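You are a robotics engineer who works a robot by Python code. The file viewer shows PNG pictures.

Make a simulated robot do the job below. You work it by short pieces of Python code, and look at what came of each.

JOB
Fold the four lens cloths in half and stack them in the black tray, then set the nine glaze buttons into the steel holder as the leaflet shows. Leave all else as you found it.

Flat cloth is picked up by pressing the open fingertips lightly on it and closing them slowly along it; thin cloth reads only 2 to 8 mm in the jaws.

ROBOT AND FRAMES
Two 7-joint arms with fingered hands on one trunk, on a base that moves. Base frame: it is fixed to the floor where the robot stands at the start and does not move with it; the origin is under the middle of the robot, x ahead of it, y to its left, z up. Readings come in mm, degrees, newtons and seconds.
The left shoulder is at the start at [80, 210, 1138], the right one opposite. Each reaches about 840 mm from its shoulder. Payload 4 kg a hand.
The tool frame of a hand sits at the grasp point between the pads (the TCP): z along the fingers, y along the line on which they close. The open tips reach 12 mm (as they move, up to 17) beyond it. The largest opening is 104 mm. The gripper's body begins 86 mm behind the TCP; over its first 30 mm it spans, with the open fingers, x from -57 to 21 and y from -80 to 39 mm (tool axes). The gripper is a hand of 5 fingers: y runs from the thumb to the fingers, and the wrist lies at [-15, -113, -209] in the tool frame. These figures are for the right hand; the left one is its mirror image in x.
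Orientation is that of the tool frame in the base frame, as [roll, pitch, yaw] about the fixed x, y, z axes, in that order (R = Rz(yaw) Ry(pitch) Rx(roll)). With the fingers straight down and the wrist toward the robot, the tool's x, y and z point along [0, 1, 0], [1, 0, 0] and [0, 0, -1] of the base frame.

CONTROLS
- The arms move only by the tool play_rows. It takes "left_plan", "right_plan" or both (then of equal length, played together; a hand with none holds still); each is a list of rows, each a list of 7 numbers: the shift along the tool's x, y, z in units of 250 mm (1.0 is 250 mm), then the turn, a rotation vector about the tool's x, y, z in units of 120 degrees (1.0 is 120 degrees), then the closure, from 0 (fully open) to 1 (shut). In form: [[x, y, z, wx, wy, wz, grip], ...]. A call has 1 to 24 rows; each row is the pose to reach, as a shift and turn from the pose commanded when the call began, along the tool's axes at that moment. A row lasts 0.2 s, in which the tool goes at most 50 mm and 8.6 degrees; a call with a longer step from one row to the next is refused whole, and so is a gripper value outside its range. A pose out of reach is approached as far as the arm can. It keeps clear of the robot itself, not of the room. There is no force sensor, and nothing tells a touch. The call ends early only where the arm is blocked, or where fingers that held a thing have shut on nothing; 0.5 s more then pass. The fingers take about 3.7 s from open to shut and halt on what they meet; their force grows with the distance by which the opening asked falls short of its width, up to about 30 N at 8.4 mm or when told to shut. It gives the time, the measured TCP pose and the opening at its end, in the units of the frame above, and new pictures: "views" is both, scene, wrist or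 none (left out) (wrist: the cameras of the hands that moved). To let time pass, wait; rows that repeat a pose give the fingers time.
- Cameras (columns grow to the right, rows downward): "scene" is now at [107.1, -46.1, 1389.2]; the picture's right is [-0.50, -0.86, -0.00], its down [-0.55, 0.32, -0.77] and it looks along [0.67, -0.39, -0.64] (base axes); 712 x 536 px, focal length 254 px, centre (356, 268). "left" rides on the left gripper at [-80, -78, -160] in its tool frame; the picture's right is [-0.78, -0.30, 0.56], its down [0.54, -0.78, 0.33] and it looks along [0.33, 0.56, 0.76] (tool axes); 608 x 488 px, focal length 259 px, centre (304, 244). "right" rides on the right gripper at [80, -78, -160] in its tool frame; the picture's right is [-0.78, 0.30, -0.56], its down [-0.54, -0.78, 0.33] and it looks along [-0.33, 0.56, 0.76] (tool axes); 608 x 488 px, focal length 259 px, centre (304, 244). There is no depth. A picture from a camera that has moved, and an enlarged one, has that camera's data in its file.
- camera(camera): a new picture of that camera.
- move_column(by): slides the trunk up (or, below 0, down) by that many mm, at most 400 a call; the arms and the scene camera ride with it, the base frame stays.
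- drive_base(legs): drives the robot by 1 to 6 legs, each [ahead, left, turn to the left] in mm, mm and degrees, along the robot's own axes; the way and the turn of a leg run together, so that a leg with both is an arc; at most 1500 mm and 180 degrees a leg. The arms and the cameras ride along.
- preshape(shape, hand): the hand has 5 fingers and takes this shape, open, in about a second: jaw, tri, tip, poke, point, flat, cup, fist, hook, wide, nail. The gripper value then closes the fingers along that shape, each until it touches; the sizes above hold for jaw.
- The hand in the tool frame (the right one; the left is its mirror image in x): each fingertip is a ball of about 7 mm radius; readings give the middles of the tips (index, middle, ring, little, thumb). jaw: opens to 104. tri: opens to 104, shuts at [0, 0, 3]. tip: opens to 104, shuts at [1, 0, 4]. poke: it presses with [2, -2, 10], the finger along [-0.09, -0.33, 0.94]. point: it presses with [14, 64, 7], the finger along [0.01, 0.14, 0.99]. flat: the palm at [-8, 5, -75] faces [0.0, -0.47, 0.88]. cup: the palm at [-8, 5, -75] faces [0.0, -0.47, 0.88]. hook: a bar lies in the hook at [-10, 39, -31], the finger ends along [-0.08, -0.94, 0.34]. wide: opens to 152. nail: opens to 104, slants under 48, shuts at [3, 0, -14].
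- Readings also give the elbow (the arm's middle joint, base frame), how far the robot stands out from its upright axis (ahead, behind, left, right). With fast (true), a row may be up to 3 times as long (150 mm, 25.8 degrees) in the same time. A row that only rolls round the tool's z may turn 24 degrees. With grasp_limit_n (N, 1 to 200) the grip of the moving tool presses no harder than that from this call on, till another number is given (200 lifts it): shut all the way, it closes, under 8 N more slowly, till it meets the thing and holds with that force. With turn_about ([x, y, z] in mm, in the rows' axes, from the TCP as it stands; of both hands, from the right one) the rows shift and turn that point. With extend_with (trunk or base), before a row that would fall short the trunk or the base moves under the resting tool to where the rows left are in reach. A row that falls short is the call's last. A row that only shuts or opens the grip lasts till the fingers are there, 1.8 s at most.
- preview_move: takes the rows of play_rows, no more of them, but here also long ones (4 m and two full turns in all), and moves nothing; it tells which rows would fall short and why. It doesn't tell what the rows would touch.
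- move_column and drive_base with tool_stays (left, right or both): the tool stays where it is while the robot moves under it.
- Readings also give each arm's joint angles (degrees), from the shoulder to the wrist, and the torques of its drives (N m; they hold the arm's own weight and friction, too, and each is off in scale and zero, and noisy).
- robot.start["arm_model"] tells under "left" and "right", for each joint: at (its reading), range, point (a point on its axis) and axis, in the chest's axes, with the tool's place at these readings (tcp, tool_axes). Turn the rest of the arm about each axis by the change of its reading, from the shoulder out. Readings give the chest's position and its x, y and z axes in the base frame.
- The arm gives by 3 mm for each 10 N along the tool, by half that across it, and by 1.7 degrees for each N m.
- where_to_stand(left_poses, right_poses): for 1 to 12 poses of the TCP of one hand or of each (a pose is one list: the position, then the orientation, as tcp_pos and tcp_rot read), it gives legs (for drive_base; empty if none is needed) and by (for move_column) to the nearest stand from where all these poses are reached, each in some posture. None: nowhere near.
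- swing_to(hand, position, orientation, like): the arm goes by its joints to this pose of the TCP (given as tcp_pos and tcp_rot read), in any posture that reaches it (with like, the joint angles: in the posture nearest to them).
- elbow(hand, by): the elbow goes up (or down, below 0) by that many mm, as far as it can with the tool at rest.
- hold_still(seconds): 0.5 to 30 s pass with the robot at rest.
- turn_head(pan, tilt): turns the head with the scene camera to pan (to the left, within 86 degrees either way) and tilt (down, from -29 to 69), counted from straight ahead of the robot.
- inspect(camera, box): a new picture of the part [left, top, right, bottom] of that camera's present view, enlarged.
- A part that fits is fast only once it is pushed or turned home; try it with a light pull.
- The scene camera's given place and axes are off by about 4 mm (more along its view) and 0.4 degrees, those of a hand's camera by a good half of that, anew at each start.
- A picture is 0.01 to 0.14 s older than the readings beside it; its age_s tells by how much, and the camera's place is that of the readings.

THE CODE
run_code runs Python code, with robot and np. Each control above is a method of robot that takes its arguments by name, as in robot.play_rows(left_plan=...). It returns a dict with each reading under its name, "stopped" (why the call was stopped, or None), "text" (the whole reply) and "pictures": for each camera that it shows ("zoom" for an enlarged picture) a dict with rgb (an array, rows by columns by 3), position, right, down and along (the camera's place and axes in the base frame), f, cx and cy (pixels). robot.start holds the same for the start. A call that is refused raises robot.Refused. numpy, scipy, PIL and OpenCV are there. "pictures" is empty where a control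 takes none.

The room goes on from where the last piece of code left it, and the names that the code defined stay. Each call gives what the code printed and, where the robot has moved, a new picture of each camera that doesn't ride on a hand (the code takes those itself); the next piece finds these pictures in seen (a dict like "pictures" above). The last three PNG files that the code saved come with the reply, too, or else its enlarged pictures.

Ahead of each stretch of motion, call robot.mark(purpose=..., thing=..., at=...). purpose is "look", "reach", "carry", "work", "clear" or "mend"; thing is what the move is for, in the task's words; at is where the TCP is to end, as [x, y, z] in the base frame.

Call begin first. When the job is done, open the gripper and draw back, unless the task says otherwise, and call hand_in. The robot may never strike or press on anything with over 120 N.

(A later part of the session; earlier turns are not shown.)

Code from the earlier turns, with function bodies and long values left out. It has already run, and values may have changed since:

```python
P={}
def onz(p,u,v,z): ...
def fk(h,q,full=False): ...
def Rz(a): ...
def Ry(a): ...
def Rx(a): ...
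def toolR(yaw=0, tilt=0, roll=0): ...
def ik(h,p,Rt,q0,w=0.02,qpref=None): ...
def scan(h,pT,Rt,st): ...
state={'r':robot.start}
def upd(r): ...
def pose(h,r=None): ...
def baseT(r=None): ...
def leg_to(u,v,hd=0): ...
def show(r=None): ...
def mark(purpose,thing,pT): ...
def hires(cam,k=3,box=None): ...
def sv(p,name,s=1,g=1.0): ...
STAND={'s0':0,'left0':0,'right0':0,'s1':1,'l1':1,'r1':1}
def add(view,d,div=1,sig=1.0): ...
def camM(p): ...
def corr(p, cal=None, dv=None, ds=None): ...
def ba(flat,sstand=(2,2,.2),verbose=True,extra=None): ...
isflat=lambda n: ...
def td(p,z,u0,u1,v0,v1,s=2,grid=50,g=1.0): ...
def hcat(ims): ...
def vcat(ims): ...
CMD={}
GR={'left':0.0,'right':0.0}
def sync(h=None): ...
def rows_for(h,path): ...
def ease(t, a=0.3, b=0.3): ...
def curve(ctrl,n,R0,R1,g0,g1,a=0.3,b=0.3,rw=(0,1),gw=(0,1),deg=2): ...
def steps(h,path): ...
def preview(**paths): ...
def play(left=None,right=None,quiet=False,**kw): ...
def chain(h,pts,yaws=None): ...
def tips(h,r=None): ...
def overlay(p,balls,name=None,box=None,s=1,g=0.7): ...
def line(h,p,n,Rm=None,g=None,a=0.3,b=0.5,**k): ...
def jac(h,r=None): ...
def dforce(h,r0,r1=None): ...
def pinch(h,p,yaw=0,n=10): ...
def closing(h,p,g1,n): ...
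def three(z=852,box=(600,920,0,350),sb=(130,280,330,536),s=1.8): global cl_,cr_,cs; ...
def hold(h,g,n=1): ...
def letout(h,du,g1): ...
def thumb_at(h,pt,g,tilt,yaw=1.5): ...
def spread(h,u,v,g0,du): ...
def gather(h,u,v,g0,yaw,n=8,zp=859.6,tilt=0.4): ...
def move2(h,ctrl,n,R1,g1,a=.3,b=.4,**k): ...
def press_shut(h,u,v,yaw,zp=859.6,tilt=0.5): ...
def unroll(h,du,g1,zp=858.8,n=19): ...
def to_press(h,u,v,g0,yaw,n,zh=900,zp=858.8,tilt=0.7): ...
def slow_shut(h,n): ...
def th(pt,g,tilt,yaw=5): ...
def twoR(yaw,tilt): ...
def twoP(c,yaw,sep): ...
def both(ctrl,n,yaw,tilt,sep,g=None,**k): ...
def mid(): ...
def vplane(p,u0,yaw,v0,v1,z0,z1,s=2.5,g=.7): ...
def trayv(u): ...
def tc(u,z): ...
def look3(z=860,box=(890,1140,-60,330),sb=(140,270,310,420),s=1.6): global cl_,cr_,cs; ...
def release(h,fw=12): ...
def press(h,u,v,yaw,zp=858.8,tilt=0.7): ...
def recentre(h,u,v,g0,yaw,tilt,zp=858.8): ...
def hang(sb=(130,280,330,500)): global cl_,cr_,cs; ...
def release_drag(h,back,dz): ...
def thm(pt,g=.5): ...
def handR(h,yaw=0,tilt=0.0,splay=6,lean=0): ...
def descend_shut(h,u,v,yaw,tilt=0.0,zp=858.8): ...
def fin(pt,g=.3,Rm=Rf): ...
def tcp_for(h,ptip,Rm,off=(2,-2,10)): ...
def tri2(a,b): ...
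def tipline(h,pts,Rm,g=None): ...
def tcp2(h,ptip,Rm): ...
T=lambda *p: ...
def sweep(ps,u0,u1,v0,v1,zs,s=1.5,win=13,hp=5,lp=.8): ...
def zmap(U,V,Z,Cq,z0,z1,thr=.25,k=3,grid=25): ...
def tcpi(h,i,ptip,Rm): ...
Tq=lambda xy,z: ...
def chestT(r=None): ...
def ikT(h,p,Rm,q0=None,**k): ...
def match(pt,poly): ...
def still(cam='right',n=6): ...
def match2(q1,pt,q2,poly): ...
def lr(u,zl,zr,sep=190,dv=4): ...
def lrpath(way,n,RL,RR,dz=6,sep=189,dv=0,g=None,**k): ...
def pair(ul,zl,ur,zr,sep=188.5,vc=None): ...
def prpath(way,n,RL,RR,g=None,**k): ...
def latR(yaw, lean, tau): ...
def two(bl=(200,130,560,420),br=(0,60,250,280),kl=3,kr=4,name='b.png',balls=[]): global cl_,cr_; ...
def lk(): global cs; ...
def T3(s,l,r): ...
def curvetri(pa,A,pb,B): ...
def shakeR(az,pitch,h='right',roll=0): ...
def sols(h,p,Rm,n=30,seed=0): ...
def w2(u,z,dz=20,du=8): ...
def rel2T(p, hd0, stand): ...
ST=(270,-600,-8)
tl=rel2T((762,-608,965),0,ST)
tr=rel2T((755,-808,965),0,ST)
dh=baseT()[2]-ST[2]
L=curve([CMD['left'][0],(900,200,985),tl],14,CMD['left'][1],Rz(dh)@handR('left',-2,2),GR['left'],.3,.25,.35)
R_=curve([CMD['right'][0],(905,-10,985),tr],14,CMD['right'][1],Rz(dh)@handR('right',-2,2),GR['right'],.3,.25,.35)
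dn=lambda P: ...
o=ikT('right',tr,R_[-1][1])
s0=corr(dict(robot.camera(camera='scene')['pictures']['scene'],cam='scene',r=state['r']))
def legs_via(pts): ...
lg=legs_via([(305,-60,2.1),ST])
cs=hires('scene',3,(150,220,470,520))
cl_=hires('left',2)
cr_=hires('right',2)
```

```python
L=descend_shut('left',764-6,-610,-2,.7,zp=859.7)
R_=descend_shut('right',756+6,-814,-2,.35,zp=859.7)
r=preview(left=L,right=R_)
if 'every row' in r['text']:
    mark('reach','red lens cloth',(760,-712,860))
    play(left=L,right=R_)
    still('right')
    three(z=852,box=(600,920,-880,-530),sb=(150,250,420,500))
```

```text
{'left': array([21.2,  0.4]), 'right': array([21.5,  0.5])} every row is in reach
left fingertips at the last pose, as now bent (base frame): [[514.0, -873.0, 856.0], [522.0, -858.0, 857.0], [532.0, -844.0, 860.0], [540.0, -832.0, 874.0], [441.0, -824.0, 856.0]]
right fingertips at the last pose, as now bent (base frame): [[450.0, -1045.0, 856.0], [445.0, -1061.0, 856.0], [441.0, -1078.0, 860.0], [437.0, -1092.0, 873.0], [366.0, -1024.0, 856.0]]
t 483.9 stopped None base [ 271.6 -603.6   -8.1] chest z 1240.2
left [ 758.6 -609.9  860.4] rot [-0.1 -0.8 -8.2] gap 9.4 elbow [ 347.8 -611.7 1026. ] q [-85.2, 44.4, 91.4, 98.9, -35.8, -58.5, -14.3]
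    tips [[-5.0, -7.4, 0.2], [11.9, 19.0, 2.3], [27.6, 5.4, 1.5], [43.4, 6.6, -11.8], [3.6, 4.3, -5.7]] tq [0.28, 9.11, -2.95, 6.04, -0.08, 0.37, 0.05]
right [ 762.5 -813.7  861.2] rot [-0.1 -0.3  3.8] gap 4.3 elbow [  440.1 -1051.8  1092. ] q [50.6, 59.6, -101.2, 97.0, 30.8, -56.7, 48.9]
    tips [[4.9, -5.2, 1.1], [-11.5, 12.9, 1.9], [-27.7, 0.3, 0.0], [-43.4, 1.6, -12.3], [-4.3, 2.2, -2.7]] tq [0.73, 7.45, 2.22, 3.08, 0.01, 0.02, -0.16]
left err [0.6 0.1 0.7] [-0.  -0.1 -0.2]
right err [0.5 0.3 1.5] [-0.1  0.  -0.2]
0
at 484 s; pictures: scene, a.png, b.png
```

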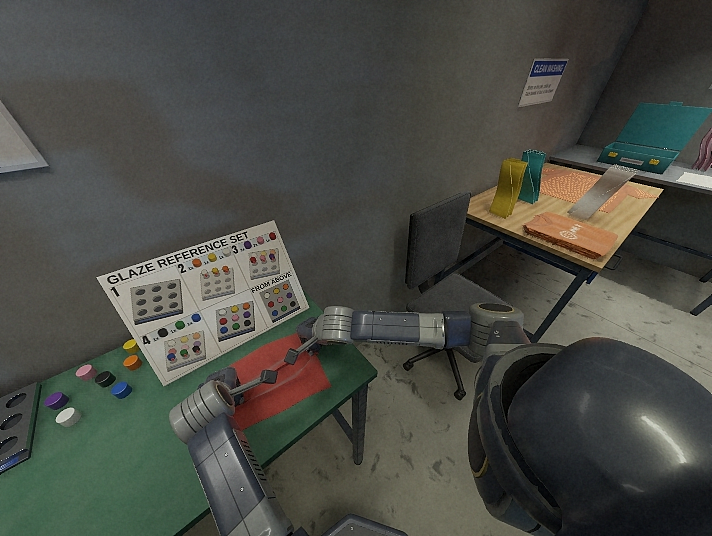

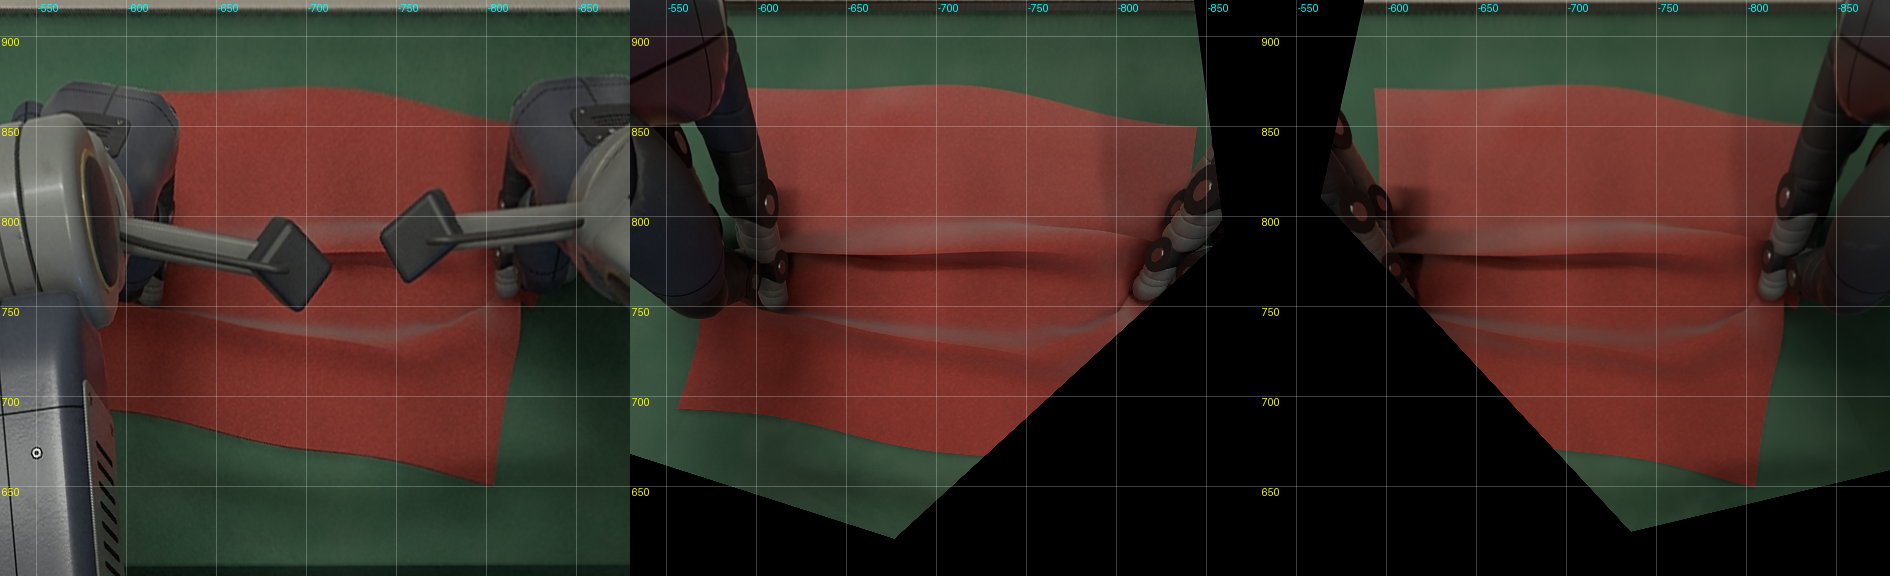

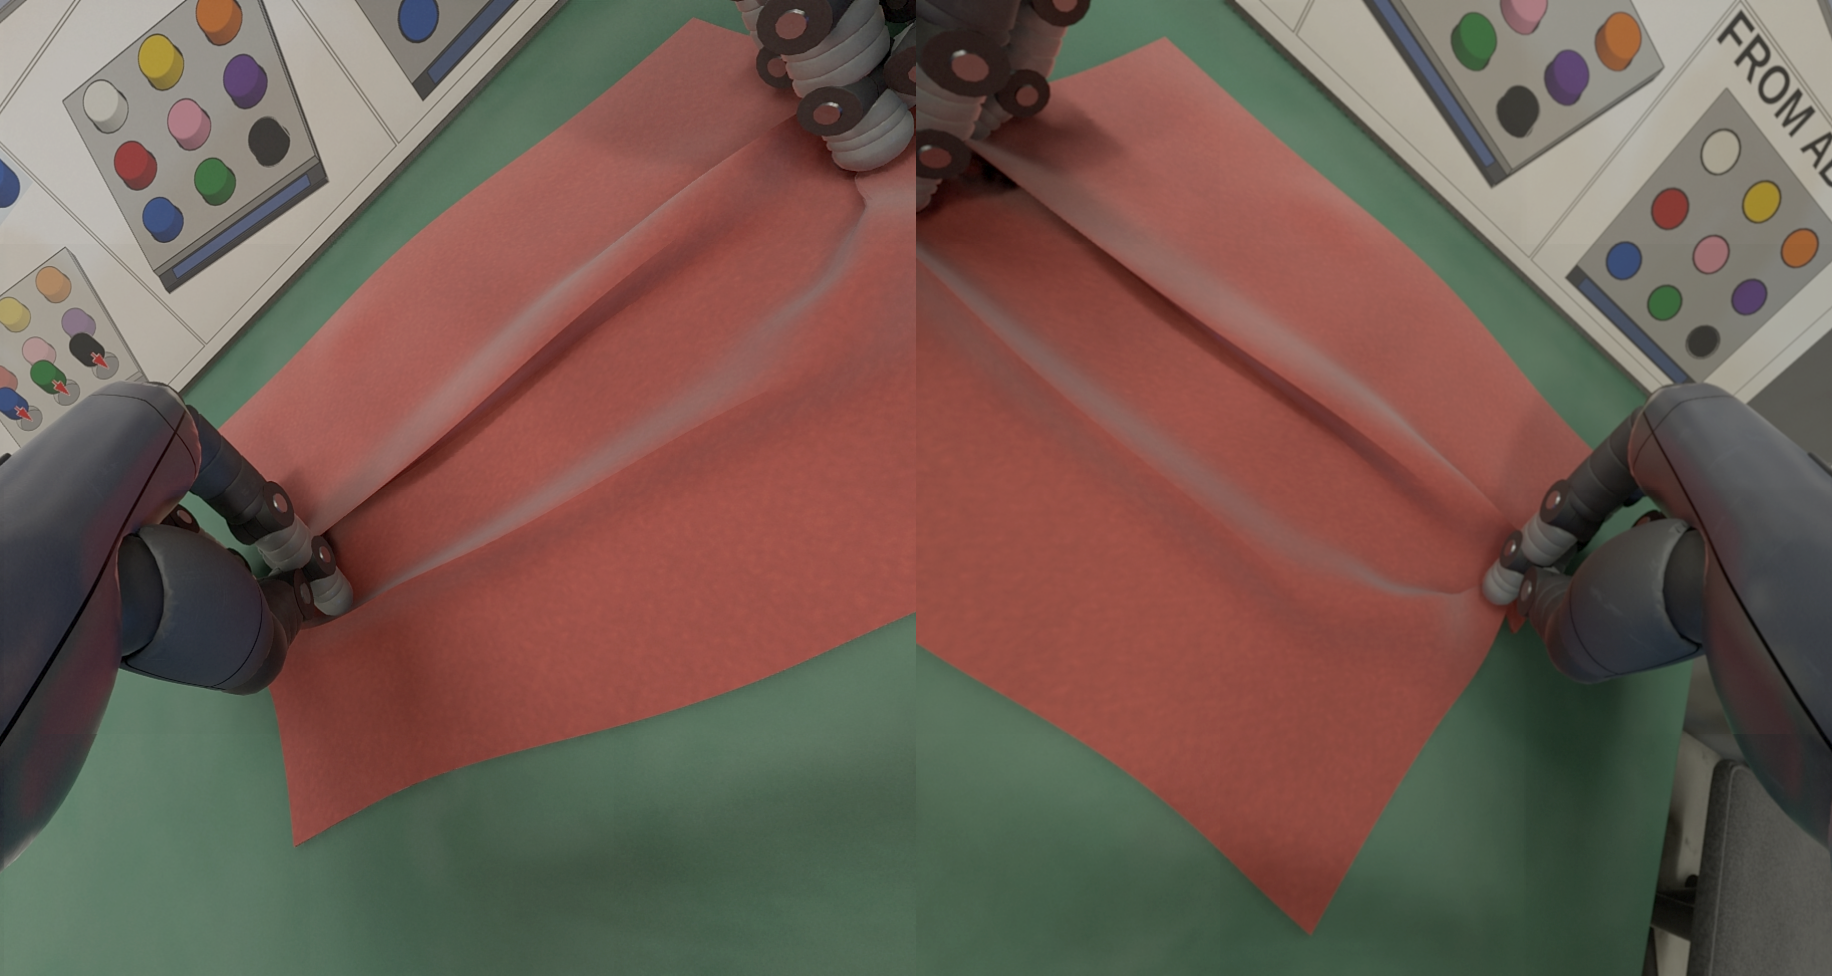

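```python
p0,R0=CMD['right']
R_=[(p0+[0,0,.6],R0,g) for g in (.8,.62,.52)]+[(p0+[-1,0,4],R0,.47),(p0+[-3,0,9],R0,.42),(p0+[-4,0,12],R0,.36),(p0+[-4,0,12],R0,.3)]
mark('mend','red lens cloth',p0+[-4,0,12])
play(right=R_)
still('right')
three(z=852,box=(600,920,-880,-530),sb=(150,250,420,500))
```

```text
t 487.0 stopped None base [ 271.6 -603.5   -8.1] chest z 1240.2
left [ 758.8 -609.6  860.8] rot [-0.1 -0.8 -8.2] gap 7.8 elbow [ 347.8 -611.7 1026. ] q [-85.2, 44.4, 91.3, 99.0, -35.8, -58.5, -14.3]
    tips [[-4.6, -7.6, -0.8], [11.9, 19.0, 2.3], [28.0, 3.0, 1.6], [43.1, 4.9, -11.6], [3.2, 6.2, -4.8]] tq [0.11, 9.24, -2.59, 5.1, 0.14, 0.16, 0.07]
right [ 758.1 -813.7  871.4] rot [ 0.  -0.1  3.8] gap 71.8 elbow [  439.  -1054.4  1095. ] q [51.2, 60.4, -100.5, 99.0, 31.8, -58.4, 48.8]
    tips [[5.5, 42.5, 3.9], [-11.1, 42.9, 4.4], [-26.6, 43.3, -0.4], [-42.6, 46.4, -12.8], [-0.4, -43.7, 2.7]] tq [0.47, 7.52, 3.38, 3.29, -0.43, 0.55, -0.13]
right err [ 0.1  0.3 -0.3] [-0.   0.2 -0.2]
0
at 487 s; pictures: scene, a.png, b.png
```

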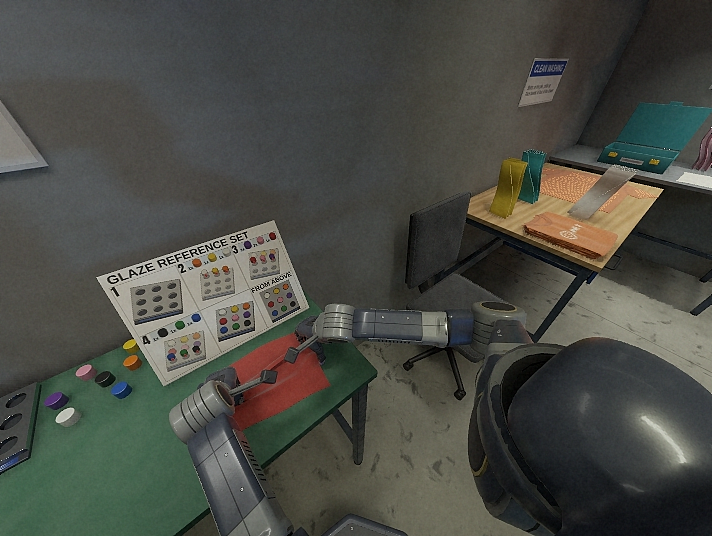

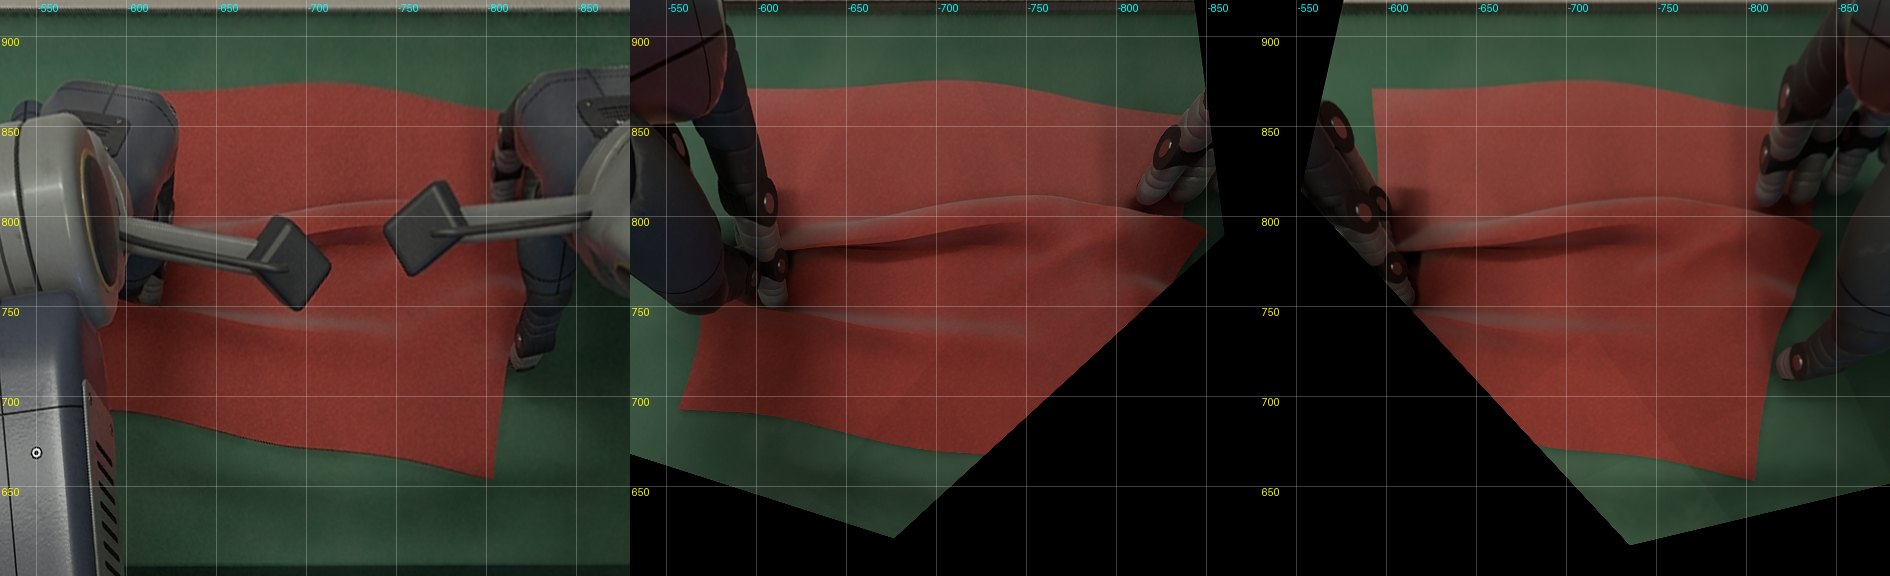

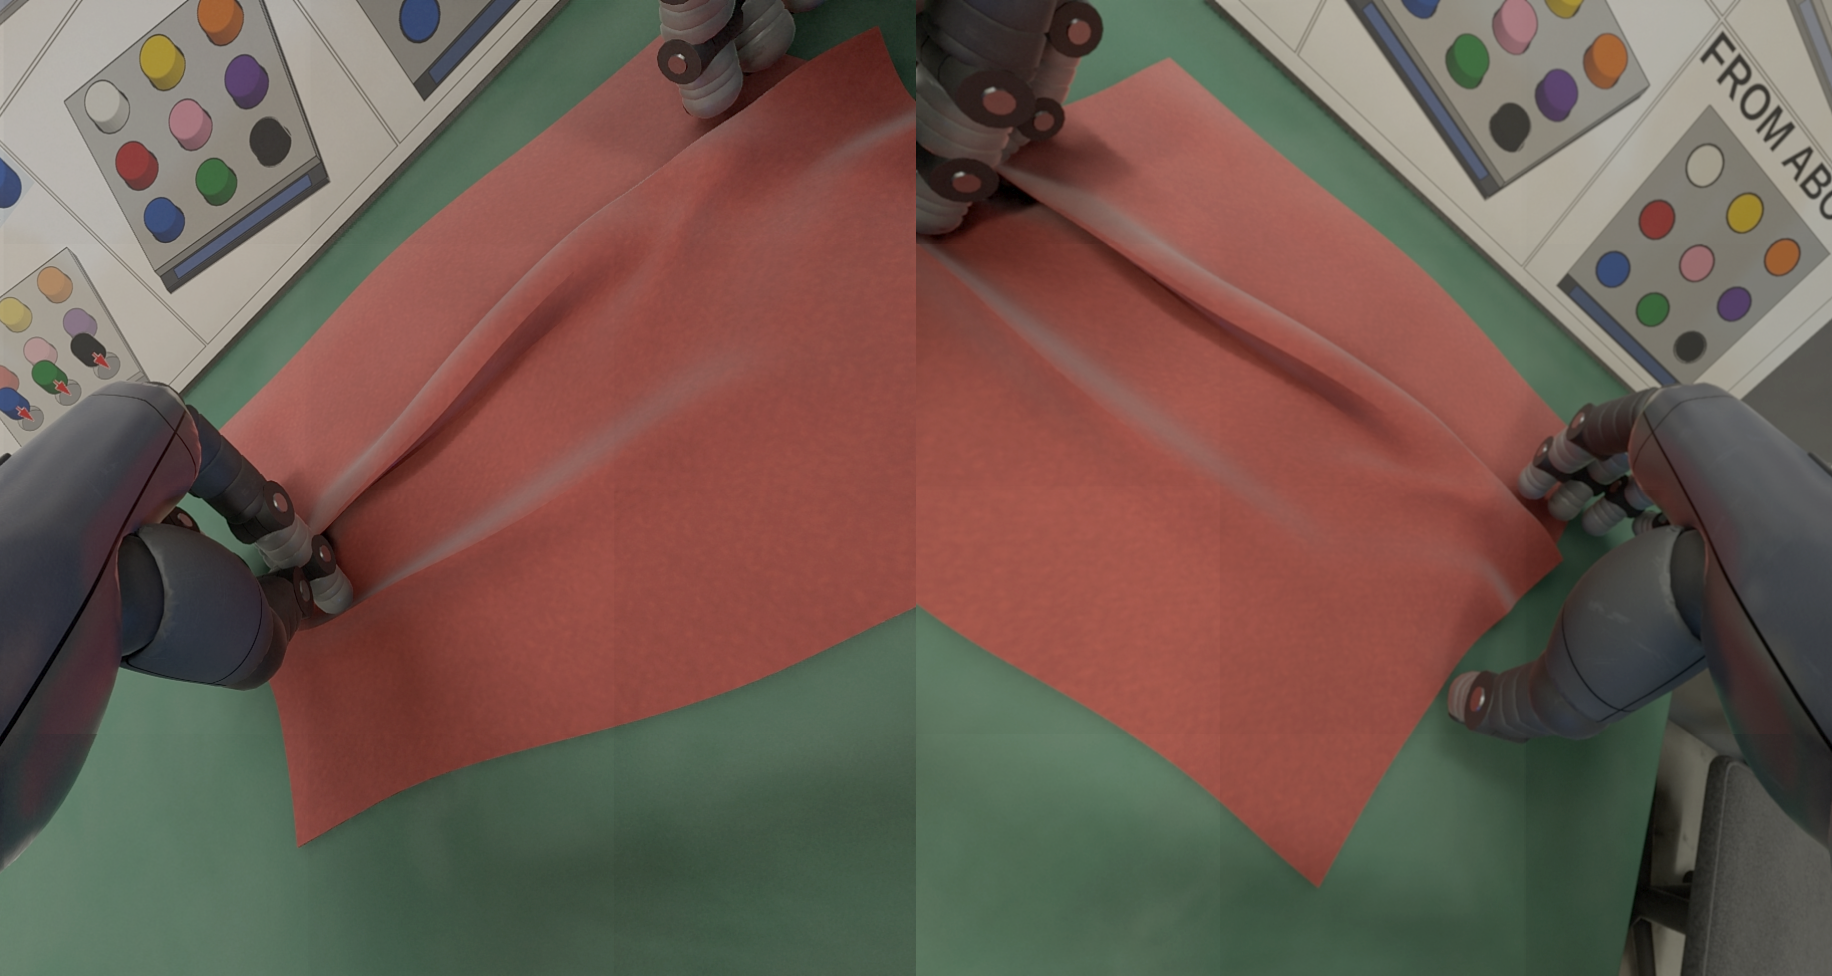

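```python
Rs=handR('right',-2,-5)
p0,R0=CMD['right']
R_=[(np.array([761,-815,871.]),handR('right',-2,-2),.3),(np.array([763,-816,868.]),handR('right',-2,-4),.3),(np.array([764,-816,865.]),Rs,.3)]
R_+=curve([R_[-1][0],(797,-817,864.6)],7,Rs,Rs,.3,.3,.25,.35)
R_+=curve([R_[-1][0],(797,-815,884),(778,-801,882)],6,Rs,toolR(-3,0,5),.3,.3,.2,.35)
r=preview(right=R_)
if 'every row' in r['text']:
    mark('mend','red lens cloth',(778,-801,882))
    play(right=R_)
    still('right')
    three(z=852,box=(600,920,-880,-530),sb=(150,250,420,500))
```

```text
{'right': array([7. , 2.3])} every row is in reach
right fingertips at the last pose, as now bent (base frame): [[469.0, -1044.0, 879.0], [462.0, -1059.0, 877.0], [456.0, -1074.0, 880.0], [451.0, -1091.0, 891.0], [388.0, -1013.0, 879.0]]
t 490.6 stopped None base [ 271.5 -603.6   -8.1] chest z 1240.3
left [ 758.7 -609.6  860.7] rot [-0.1 -0.8 -8.2] gap 7.6 elbow [ 347.8 -611.7 1026. ] q [-85.2, 44.4, 91.4, 99.0, -35.8, -58.5, -14.3]
    tips [[-4.6, -7.6, -0.8], [11.9, 19.0, 2.3], [28.0, 3.0, 1.6], [43.1, 4.9, -11.6], [3.2, 6.2, -4.8]] tq [0.06, 9.24, -2.67, 4.86, 0.21, 0.19, 0.07]
right [ 778.4 -801.1  882.2] rot [ 5.  -0.1 -3.2] gap 72.6 elbow [  454.2 -1044.   1092. ] q [47.1, 60.0, -96.1, 96.0, 32.8, -60.2, 55.7]
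    tips [[5.5, 42.5, 3.9], [-11.5, 43.7, 4.4], [-26.6, 43.3, -0.4], [-42.6, 45.5, -13.2], [-0.4, -43.7, 2.7]] tq [-0.64, 8.94, 3.54, 3.22, -0.29, 0.45, -0.23]
right err [ 0.4 -0.1  0.2] [ 0.   0.  -0.2]
0
at 491 s; pictures: scene, a.png, b.png
```

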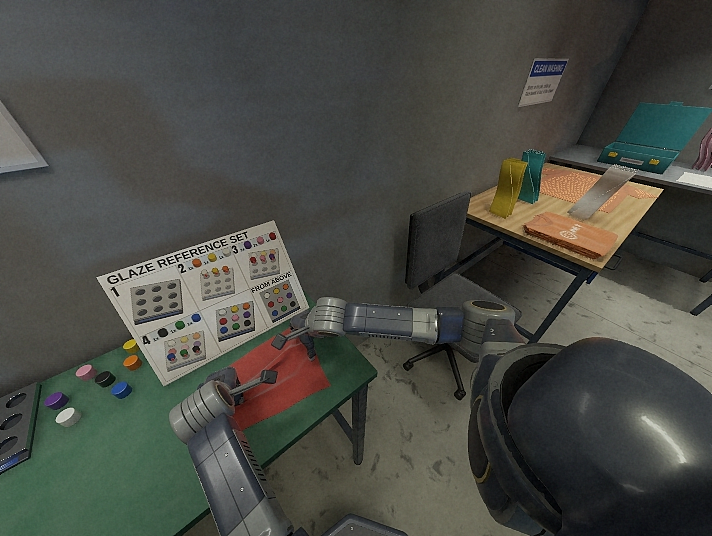

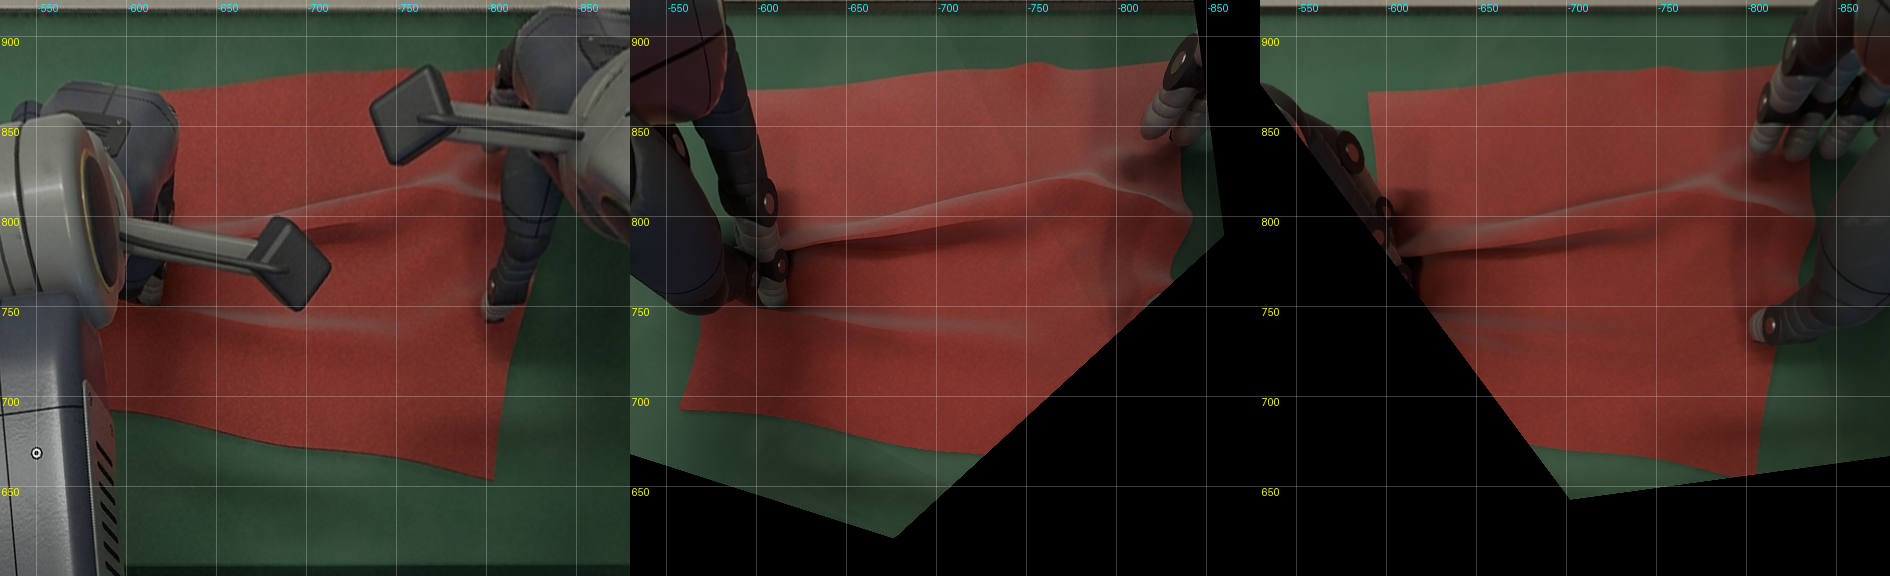

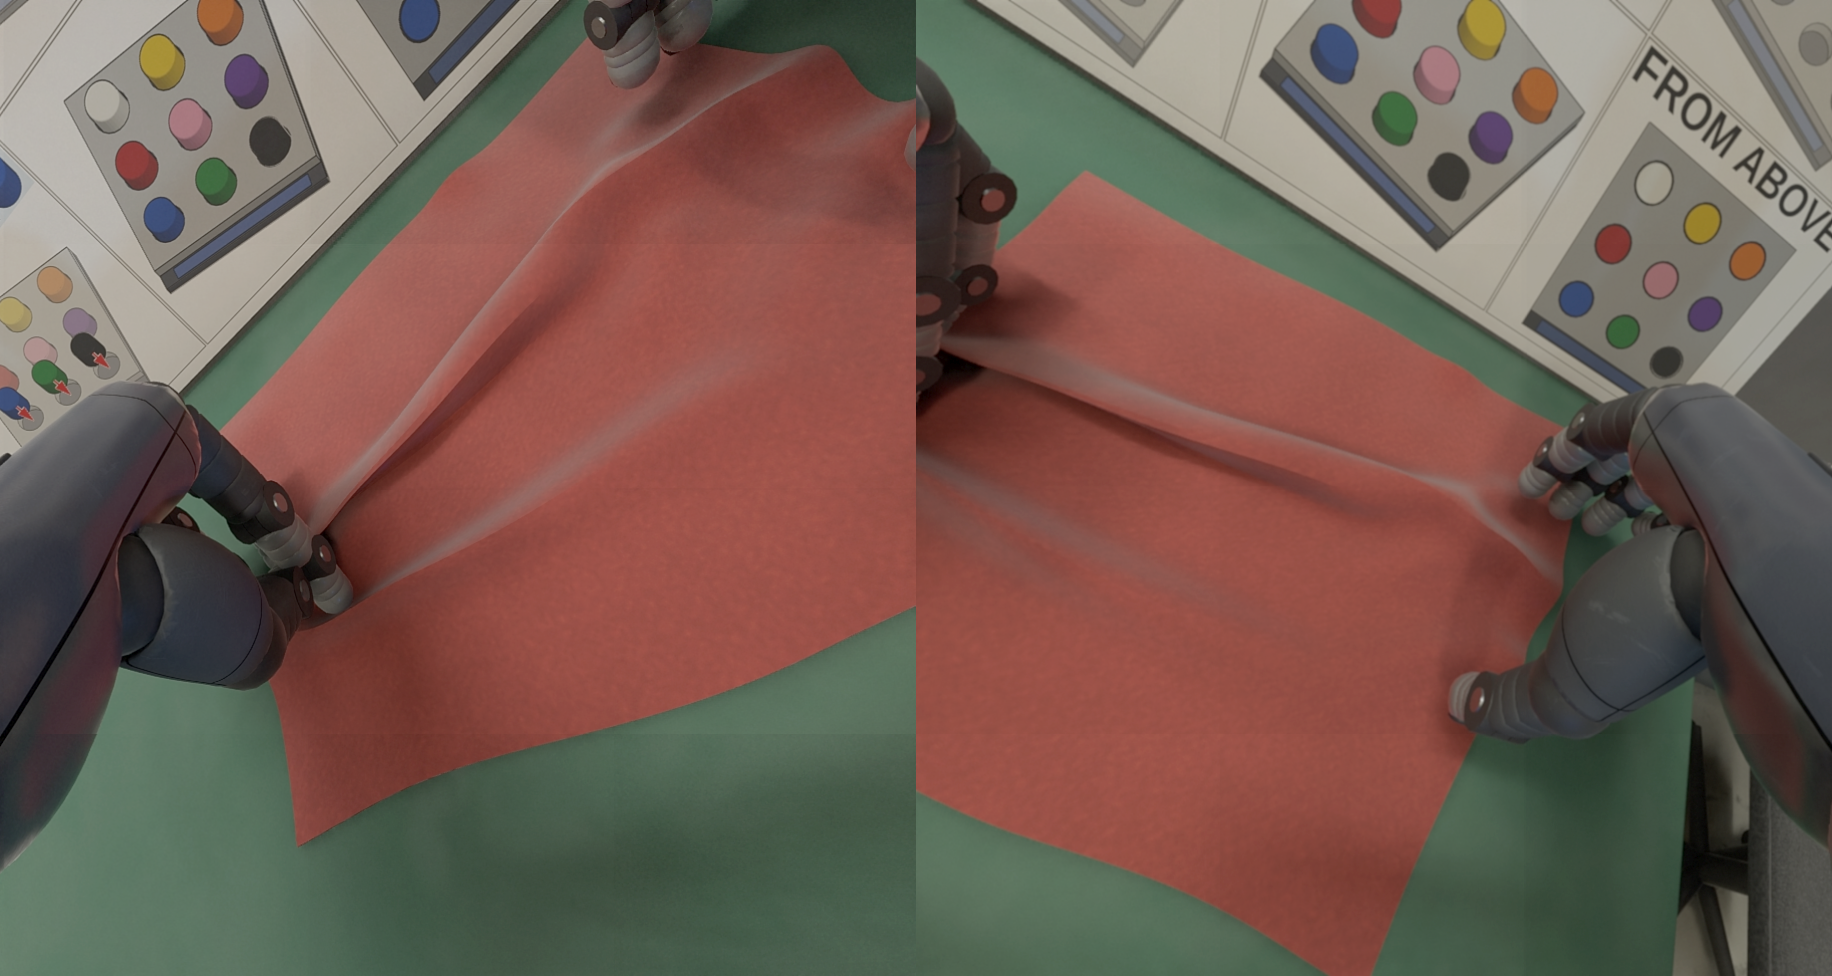

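```python
for roll in (3,4,5,6):
    R1=toolR(-2,1.2+.1*roll,roll);u,v,zp=768.5,-798.,859.9
    R_=curve([CMD['right'][0],(770,-798.5,878),(u,v,870)],4,CMD['right'][1],R1,.3,.3,.3,.4)+[(np.array([u,v,z]),R1,.3) for z in (865,861,zp)]+[(np.array([u,v,zp]),R1,1)]*2
    r=preview(right=R_)
    if 'every row' in r['text']: break
print(roll)
if 'every row' in r['text']:
    mark('reach','red lens cloth',(u,v,zp))
    play(right=R_)
    still('right')
    three(z=852,box=(600,920,-880,-530),sb=(150,250,420,500))
```

```text
{'right': array([5.2, 0.8])} every row is in reach
right fingertips at the last pose, as now bent (base frame): [[462.0, -1037.0, 857.0], [456.0, -1053.0, 857.0], [449.0, -1068.0, 860.0], [443.0, -1083.0, 872.0], [380.0, -1007.0, 856.0]]
3
t 495.7 stopped None base [ 271.5 -603.6   -8.1] chest z 1240.3
left [ 758.3 -609.6  860.7] rot [-0.1 -0.8 -8.2] gap 7.6 elbow [ 347.8 -611.7 1026. ] q [-85.2, 44.4, 91.3, 98.9, -35.8, -58.5, -14.3]
    tips [[-4.6, -7.6, -0.8], [11.9, 19.0, 2.3], [28.0, 3.0, 1.6], [43.1, 4.9, -11.6], [3.2, 6.2, -4.8]] tq [-0.06, 9.32, -2.63, 5.12, 0.18, 0.25, 0.08]
right [ 768.6 -797.3  861.9] rot [ 2.9 -1.4 -1.9] gap 4.3 elbow [  446.1 -1039.8  1079. ] q [48.1, 56.9, -99.5, 96.6, 26.3, -59.1, 56.9]
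    tips [[6.7, -4.0, 1.9], [-9.5, -1.2, -0.1], [-26.8, -0.8, 0.0], [-42.3, 38.8, -10.9], [0.4, -17.3, 1.2]] tq [0.8, 6.75, 2.22, 2.71, -0.16, 0.08, -0.16]
right err [0.1 0.7 2. ] [-0.1  0.1  0. ]
0
at 496 s; pictures: scene, a.png, b.png
```

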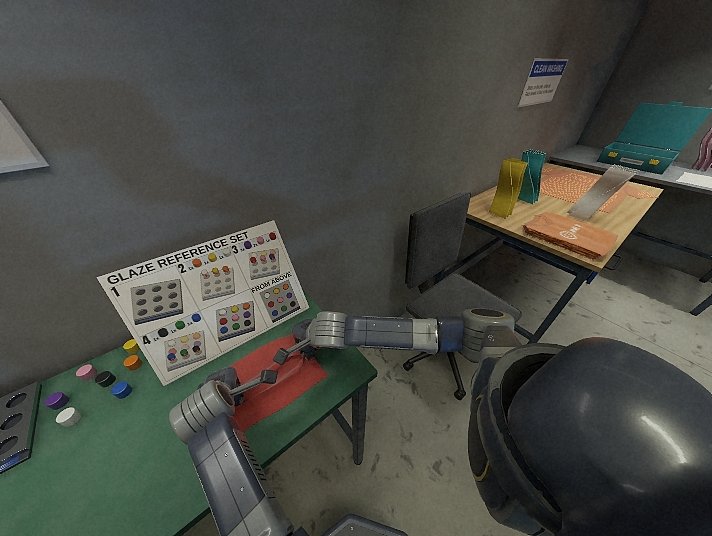

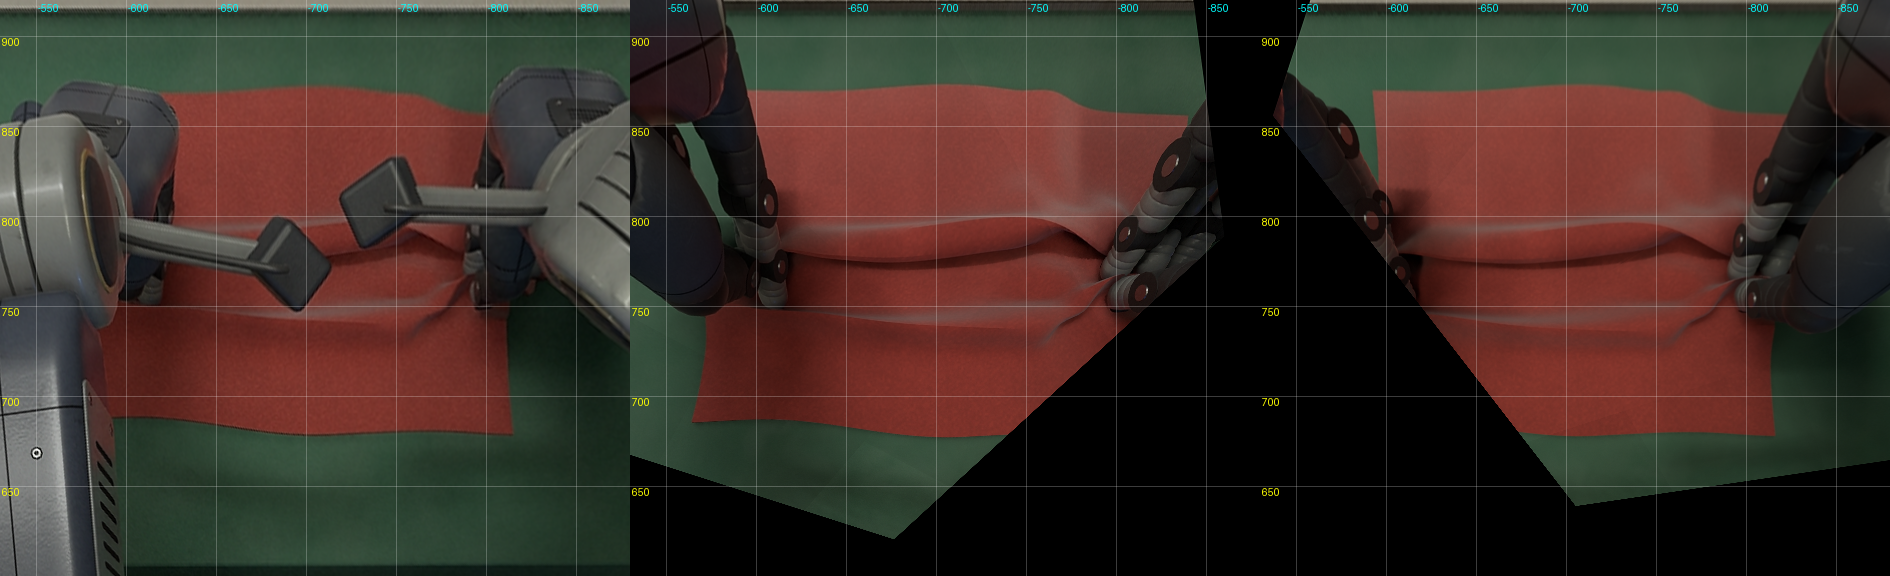

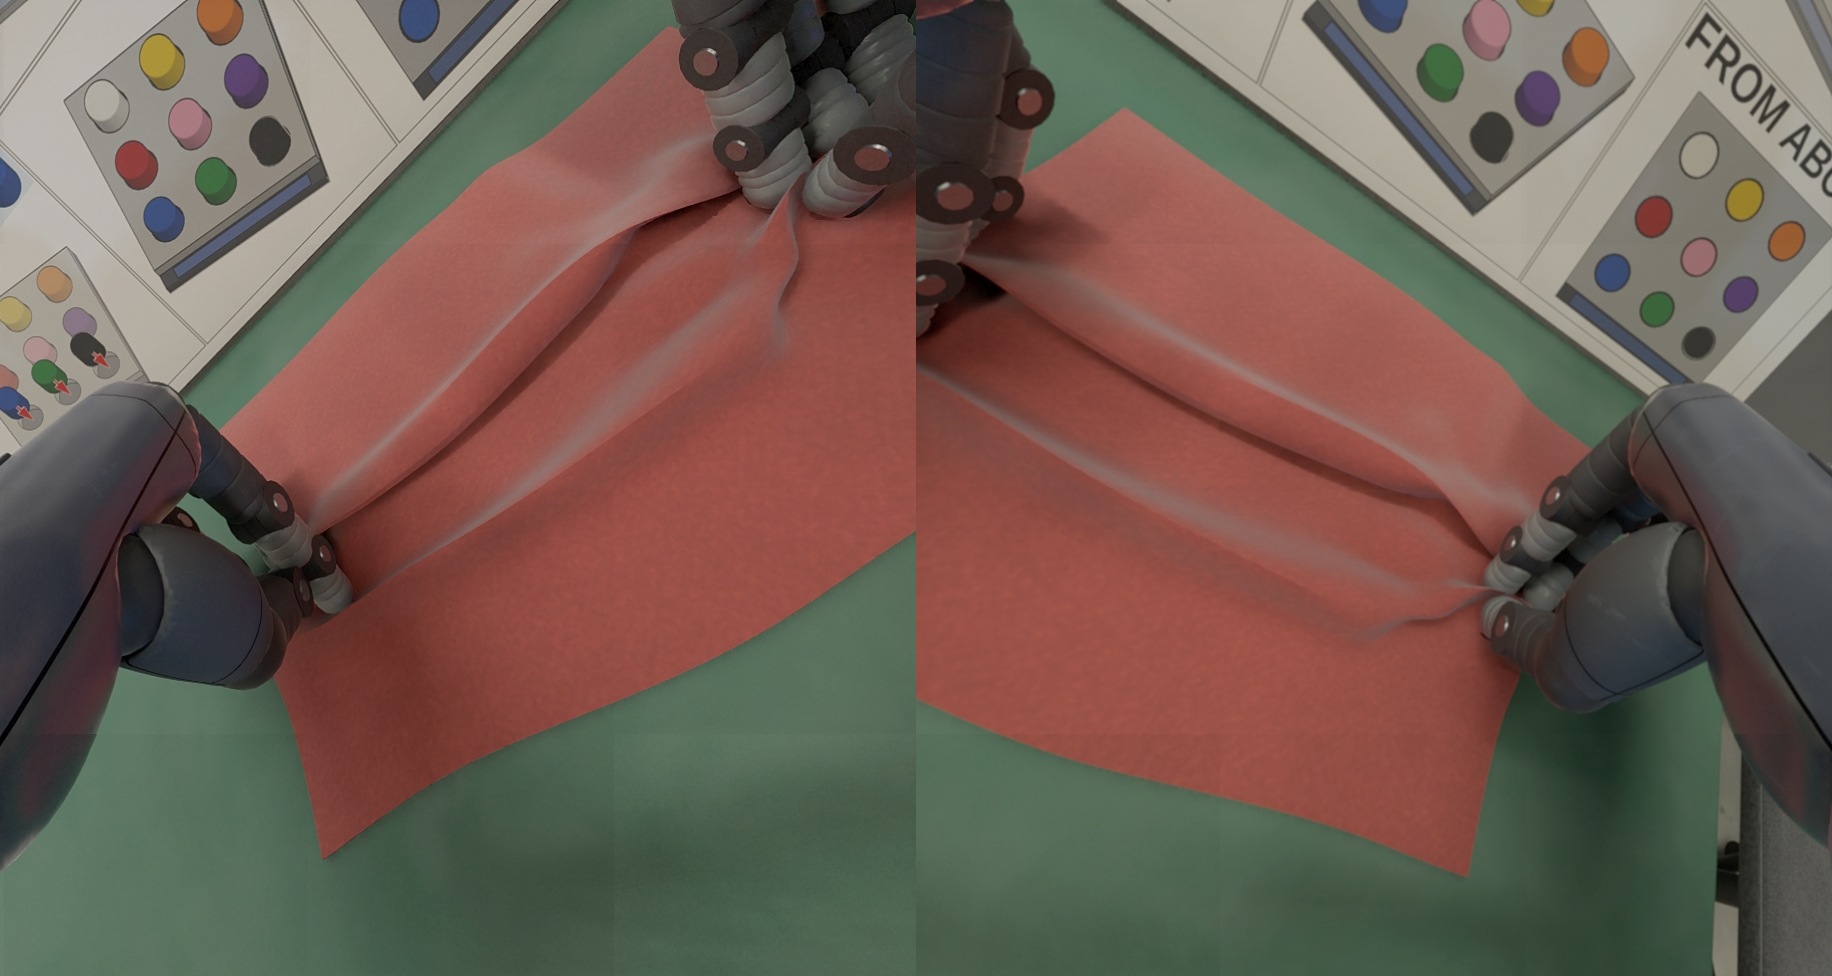

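```python
L=curve([CMD['left'][0],(760,-609,900),(765,-606,1035)],12,CMD['left'][1],toolR(-8,18,0),1,1,.35,.4,rw=(.25,1))
R_=curve([CMD['right'][0],(767,-799,900),(765,-803,1035)],12,CMD['right'][1],toolR(5,18,3),1,1,.35,.4,rw=(.25,1))
r=preview(left=L,right=R_)
if 'every row' in r['text']:
    mark('carry','red lens cloth',(765,-705,1035))
    play(left=L,right=R_)
    still('right',12)
    hang(sb=(150,250,420,500))
```

```text
{'left': array([19.2,  2.3]), 'right': array([19.2,  2.4])} every row is in reach
left fingertips at the last pose, as now bent (base frame): [[479.0, -846.0, 1033.0], [508.0, -844.0, 1038.0], [504.0, -822.0, 1035.0], [510.0, -808.0, 1048.0], [492.0, -843.0, 1041.0]]
right fingertips at the last pose, as now bent (base frame): [[414.0, -1023.0, 1032.0], [411.0, -1039.0, 1034.0], [407.0, -1054.0, 1034.0], [435.0, -1079.0, 1057.0], [400.0, -1024.0, 1029.0]]
t 499.2 stopped None base [ 271.5 -603.6   -8.1] chest z 1240.2
left [ 765.4 -605.3 1034.3] rot [ -1.2 -17.9  -8.1] gap 7.0 elbow [ 341.3 -635.9 1054. ] q [-86.6, 52.6, 76.5, 118.6, -41.9, -64.9, -19.9]
    tips [[-4.6, -7.6, -0.8], [10.9, 16.8, 2.1], [28.4, 2.4, 0.3], [43.1, 4.9, -11.6], [3.2, 6.2, -4.8]] tq [0.53, 9.91, -3.57, 4.09, 0.55, 1.22, 0.04]
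right [ 764.9 -802.6 1035.3] rot [  3.7 -17.9   5.2] gap 2.2 elbow [  423.3 -1080.   1131. ] q [56.5, 68.8, -87.3, 117.8, 32.6, -62.2, 52.5]
    tips [[6.2, -1.8, 2.0], [-7.3, -2.1, 2.7], [-26.8, -0.8, 0.0], [-42.9, 38.0, -11.8], [0.1, -14.9, 1.3]] tq [0.1, 7.25, 3.74, 1.95, -0.59, 0.58, -0.13]
left err [ 0.4  0.7 -0.7] [ 0.1  0.1 -0.2]
right err [-0.1  0.4  0.3] [-0.  -0.1 -0.2]
1335 394 0
at 500 s; pictures: scene, a.png, b.png
```

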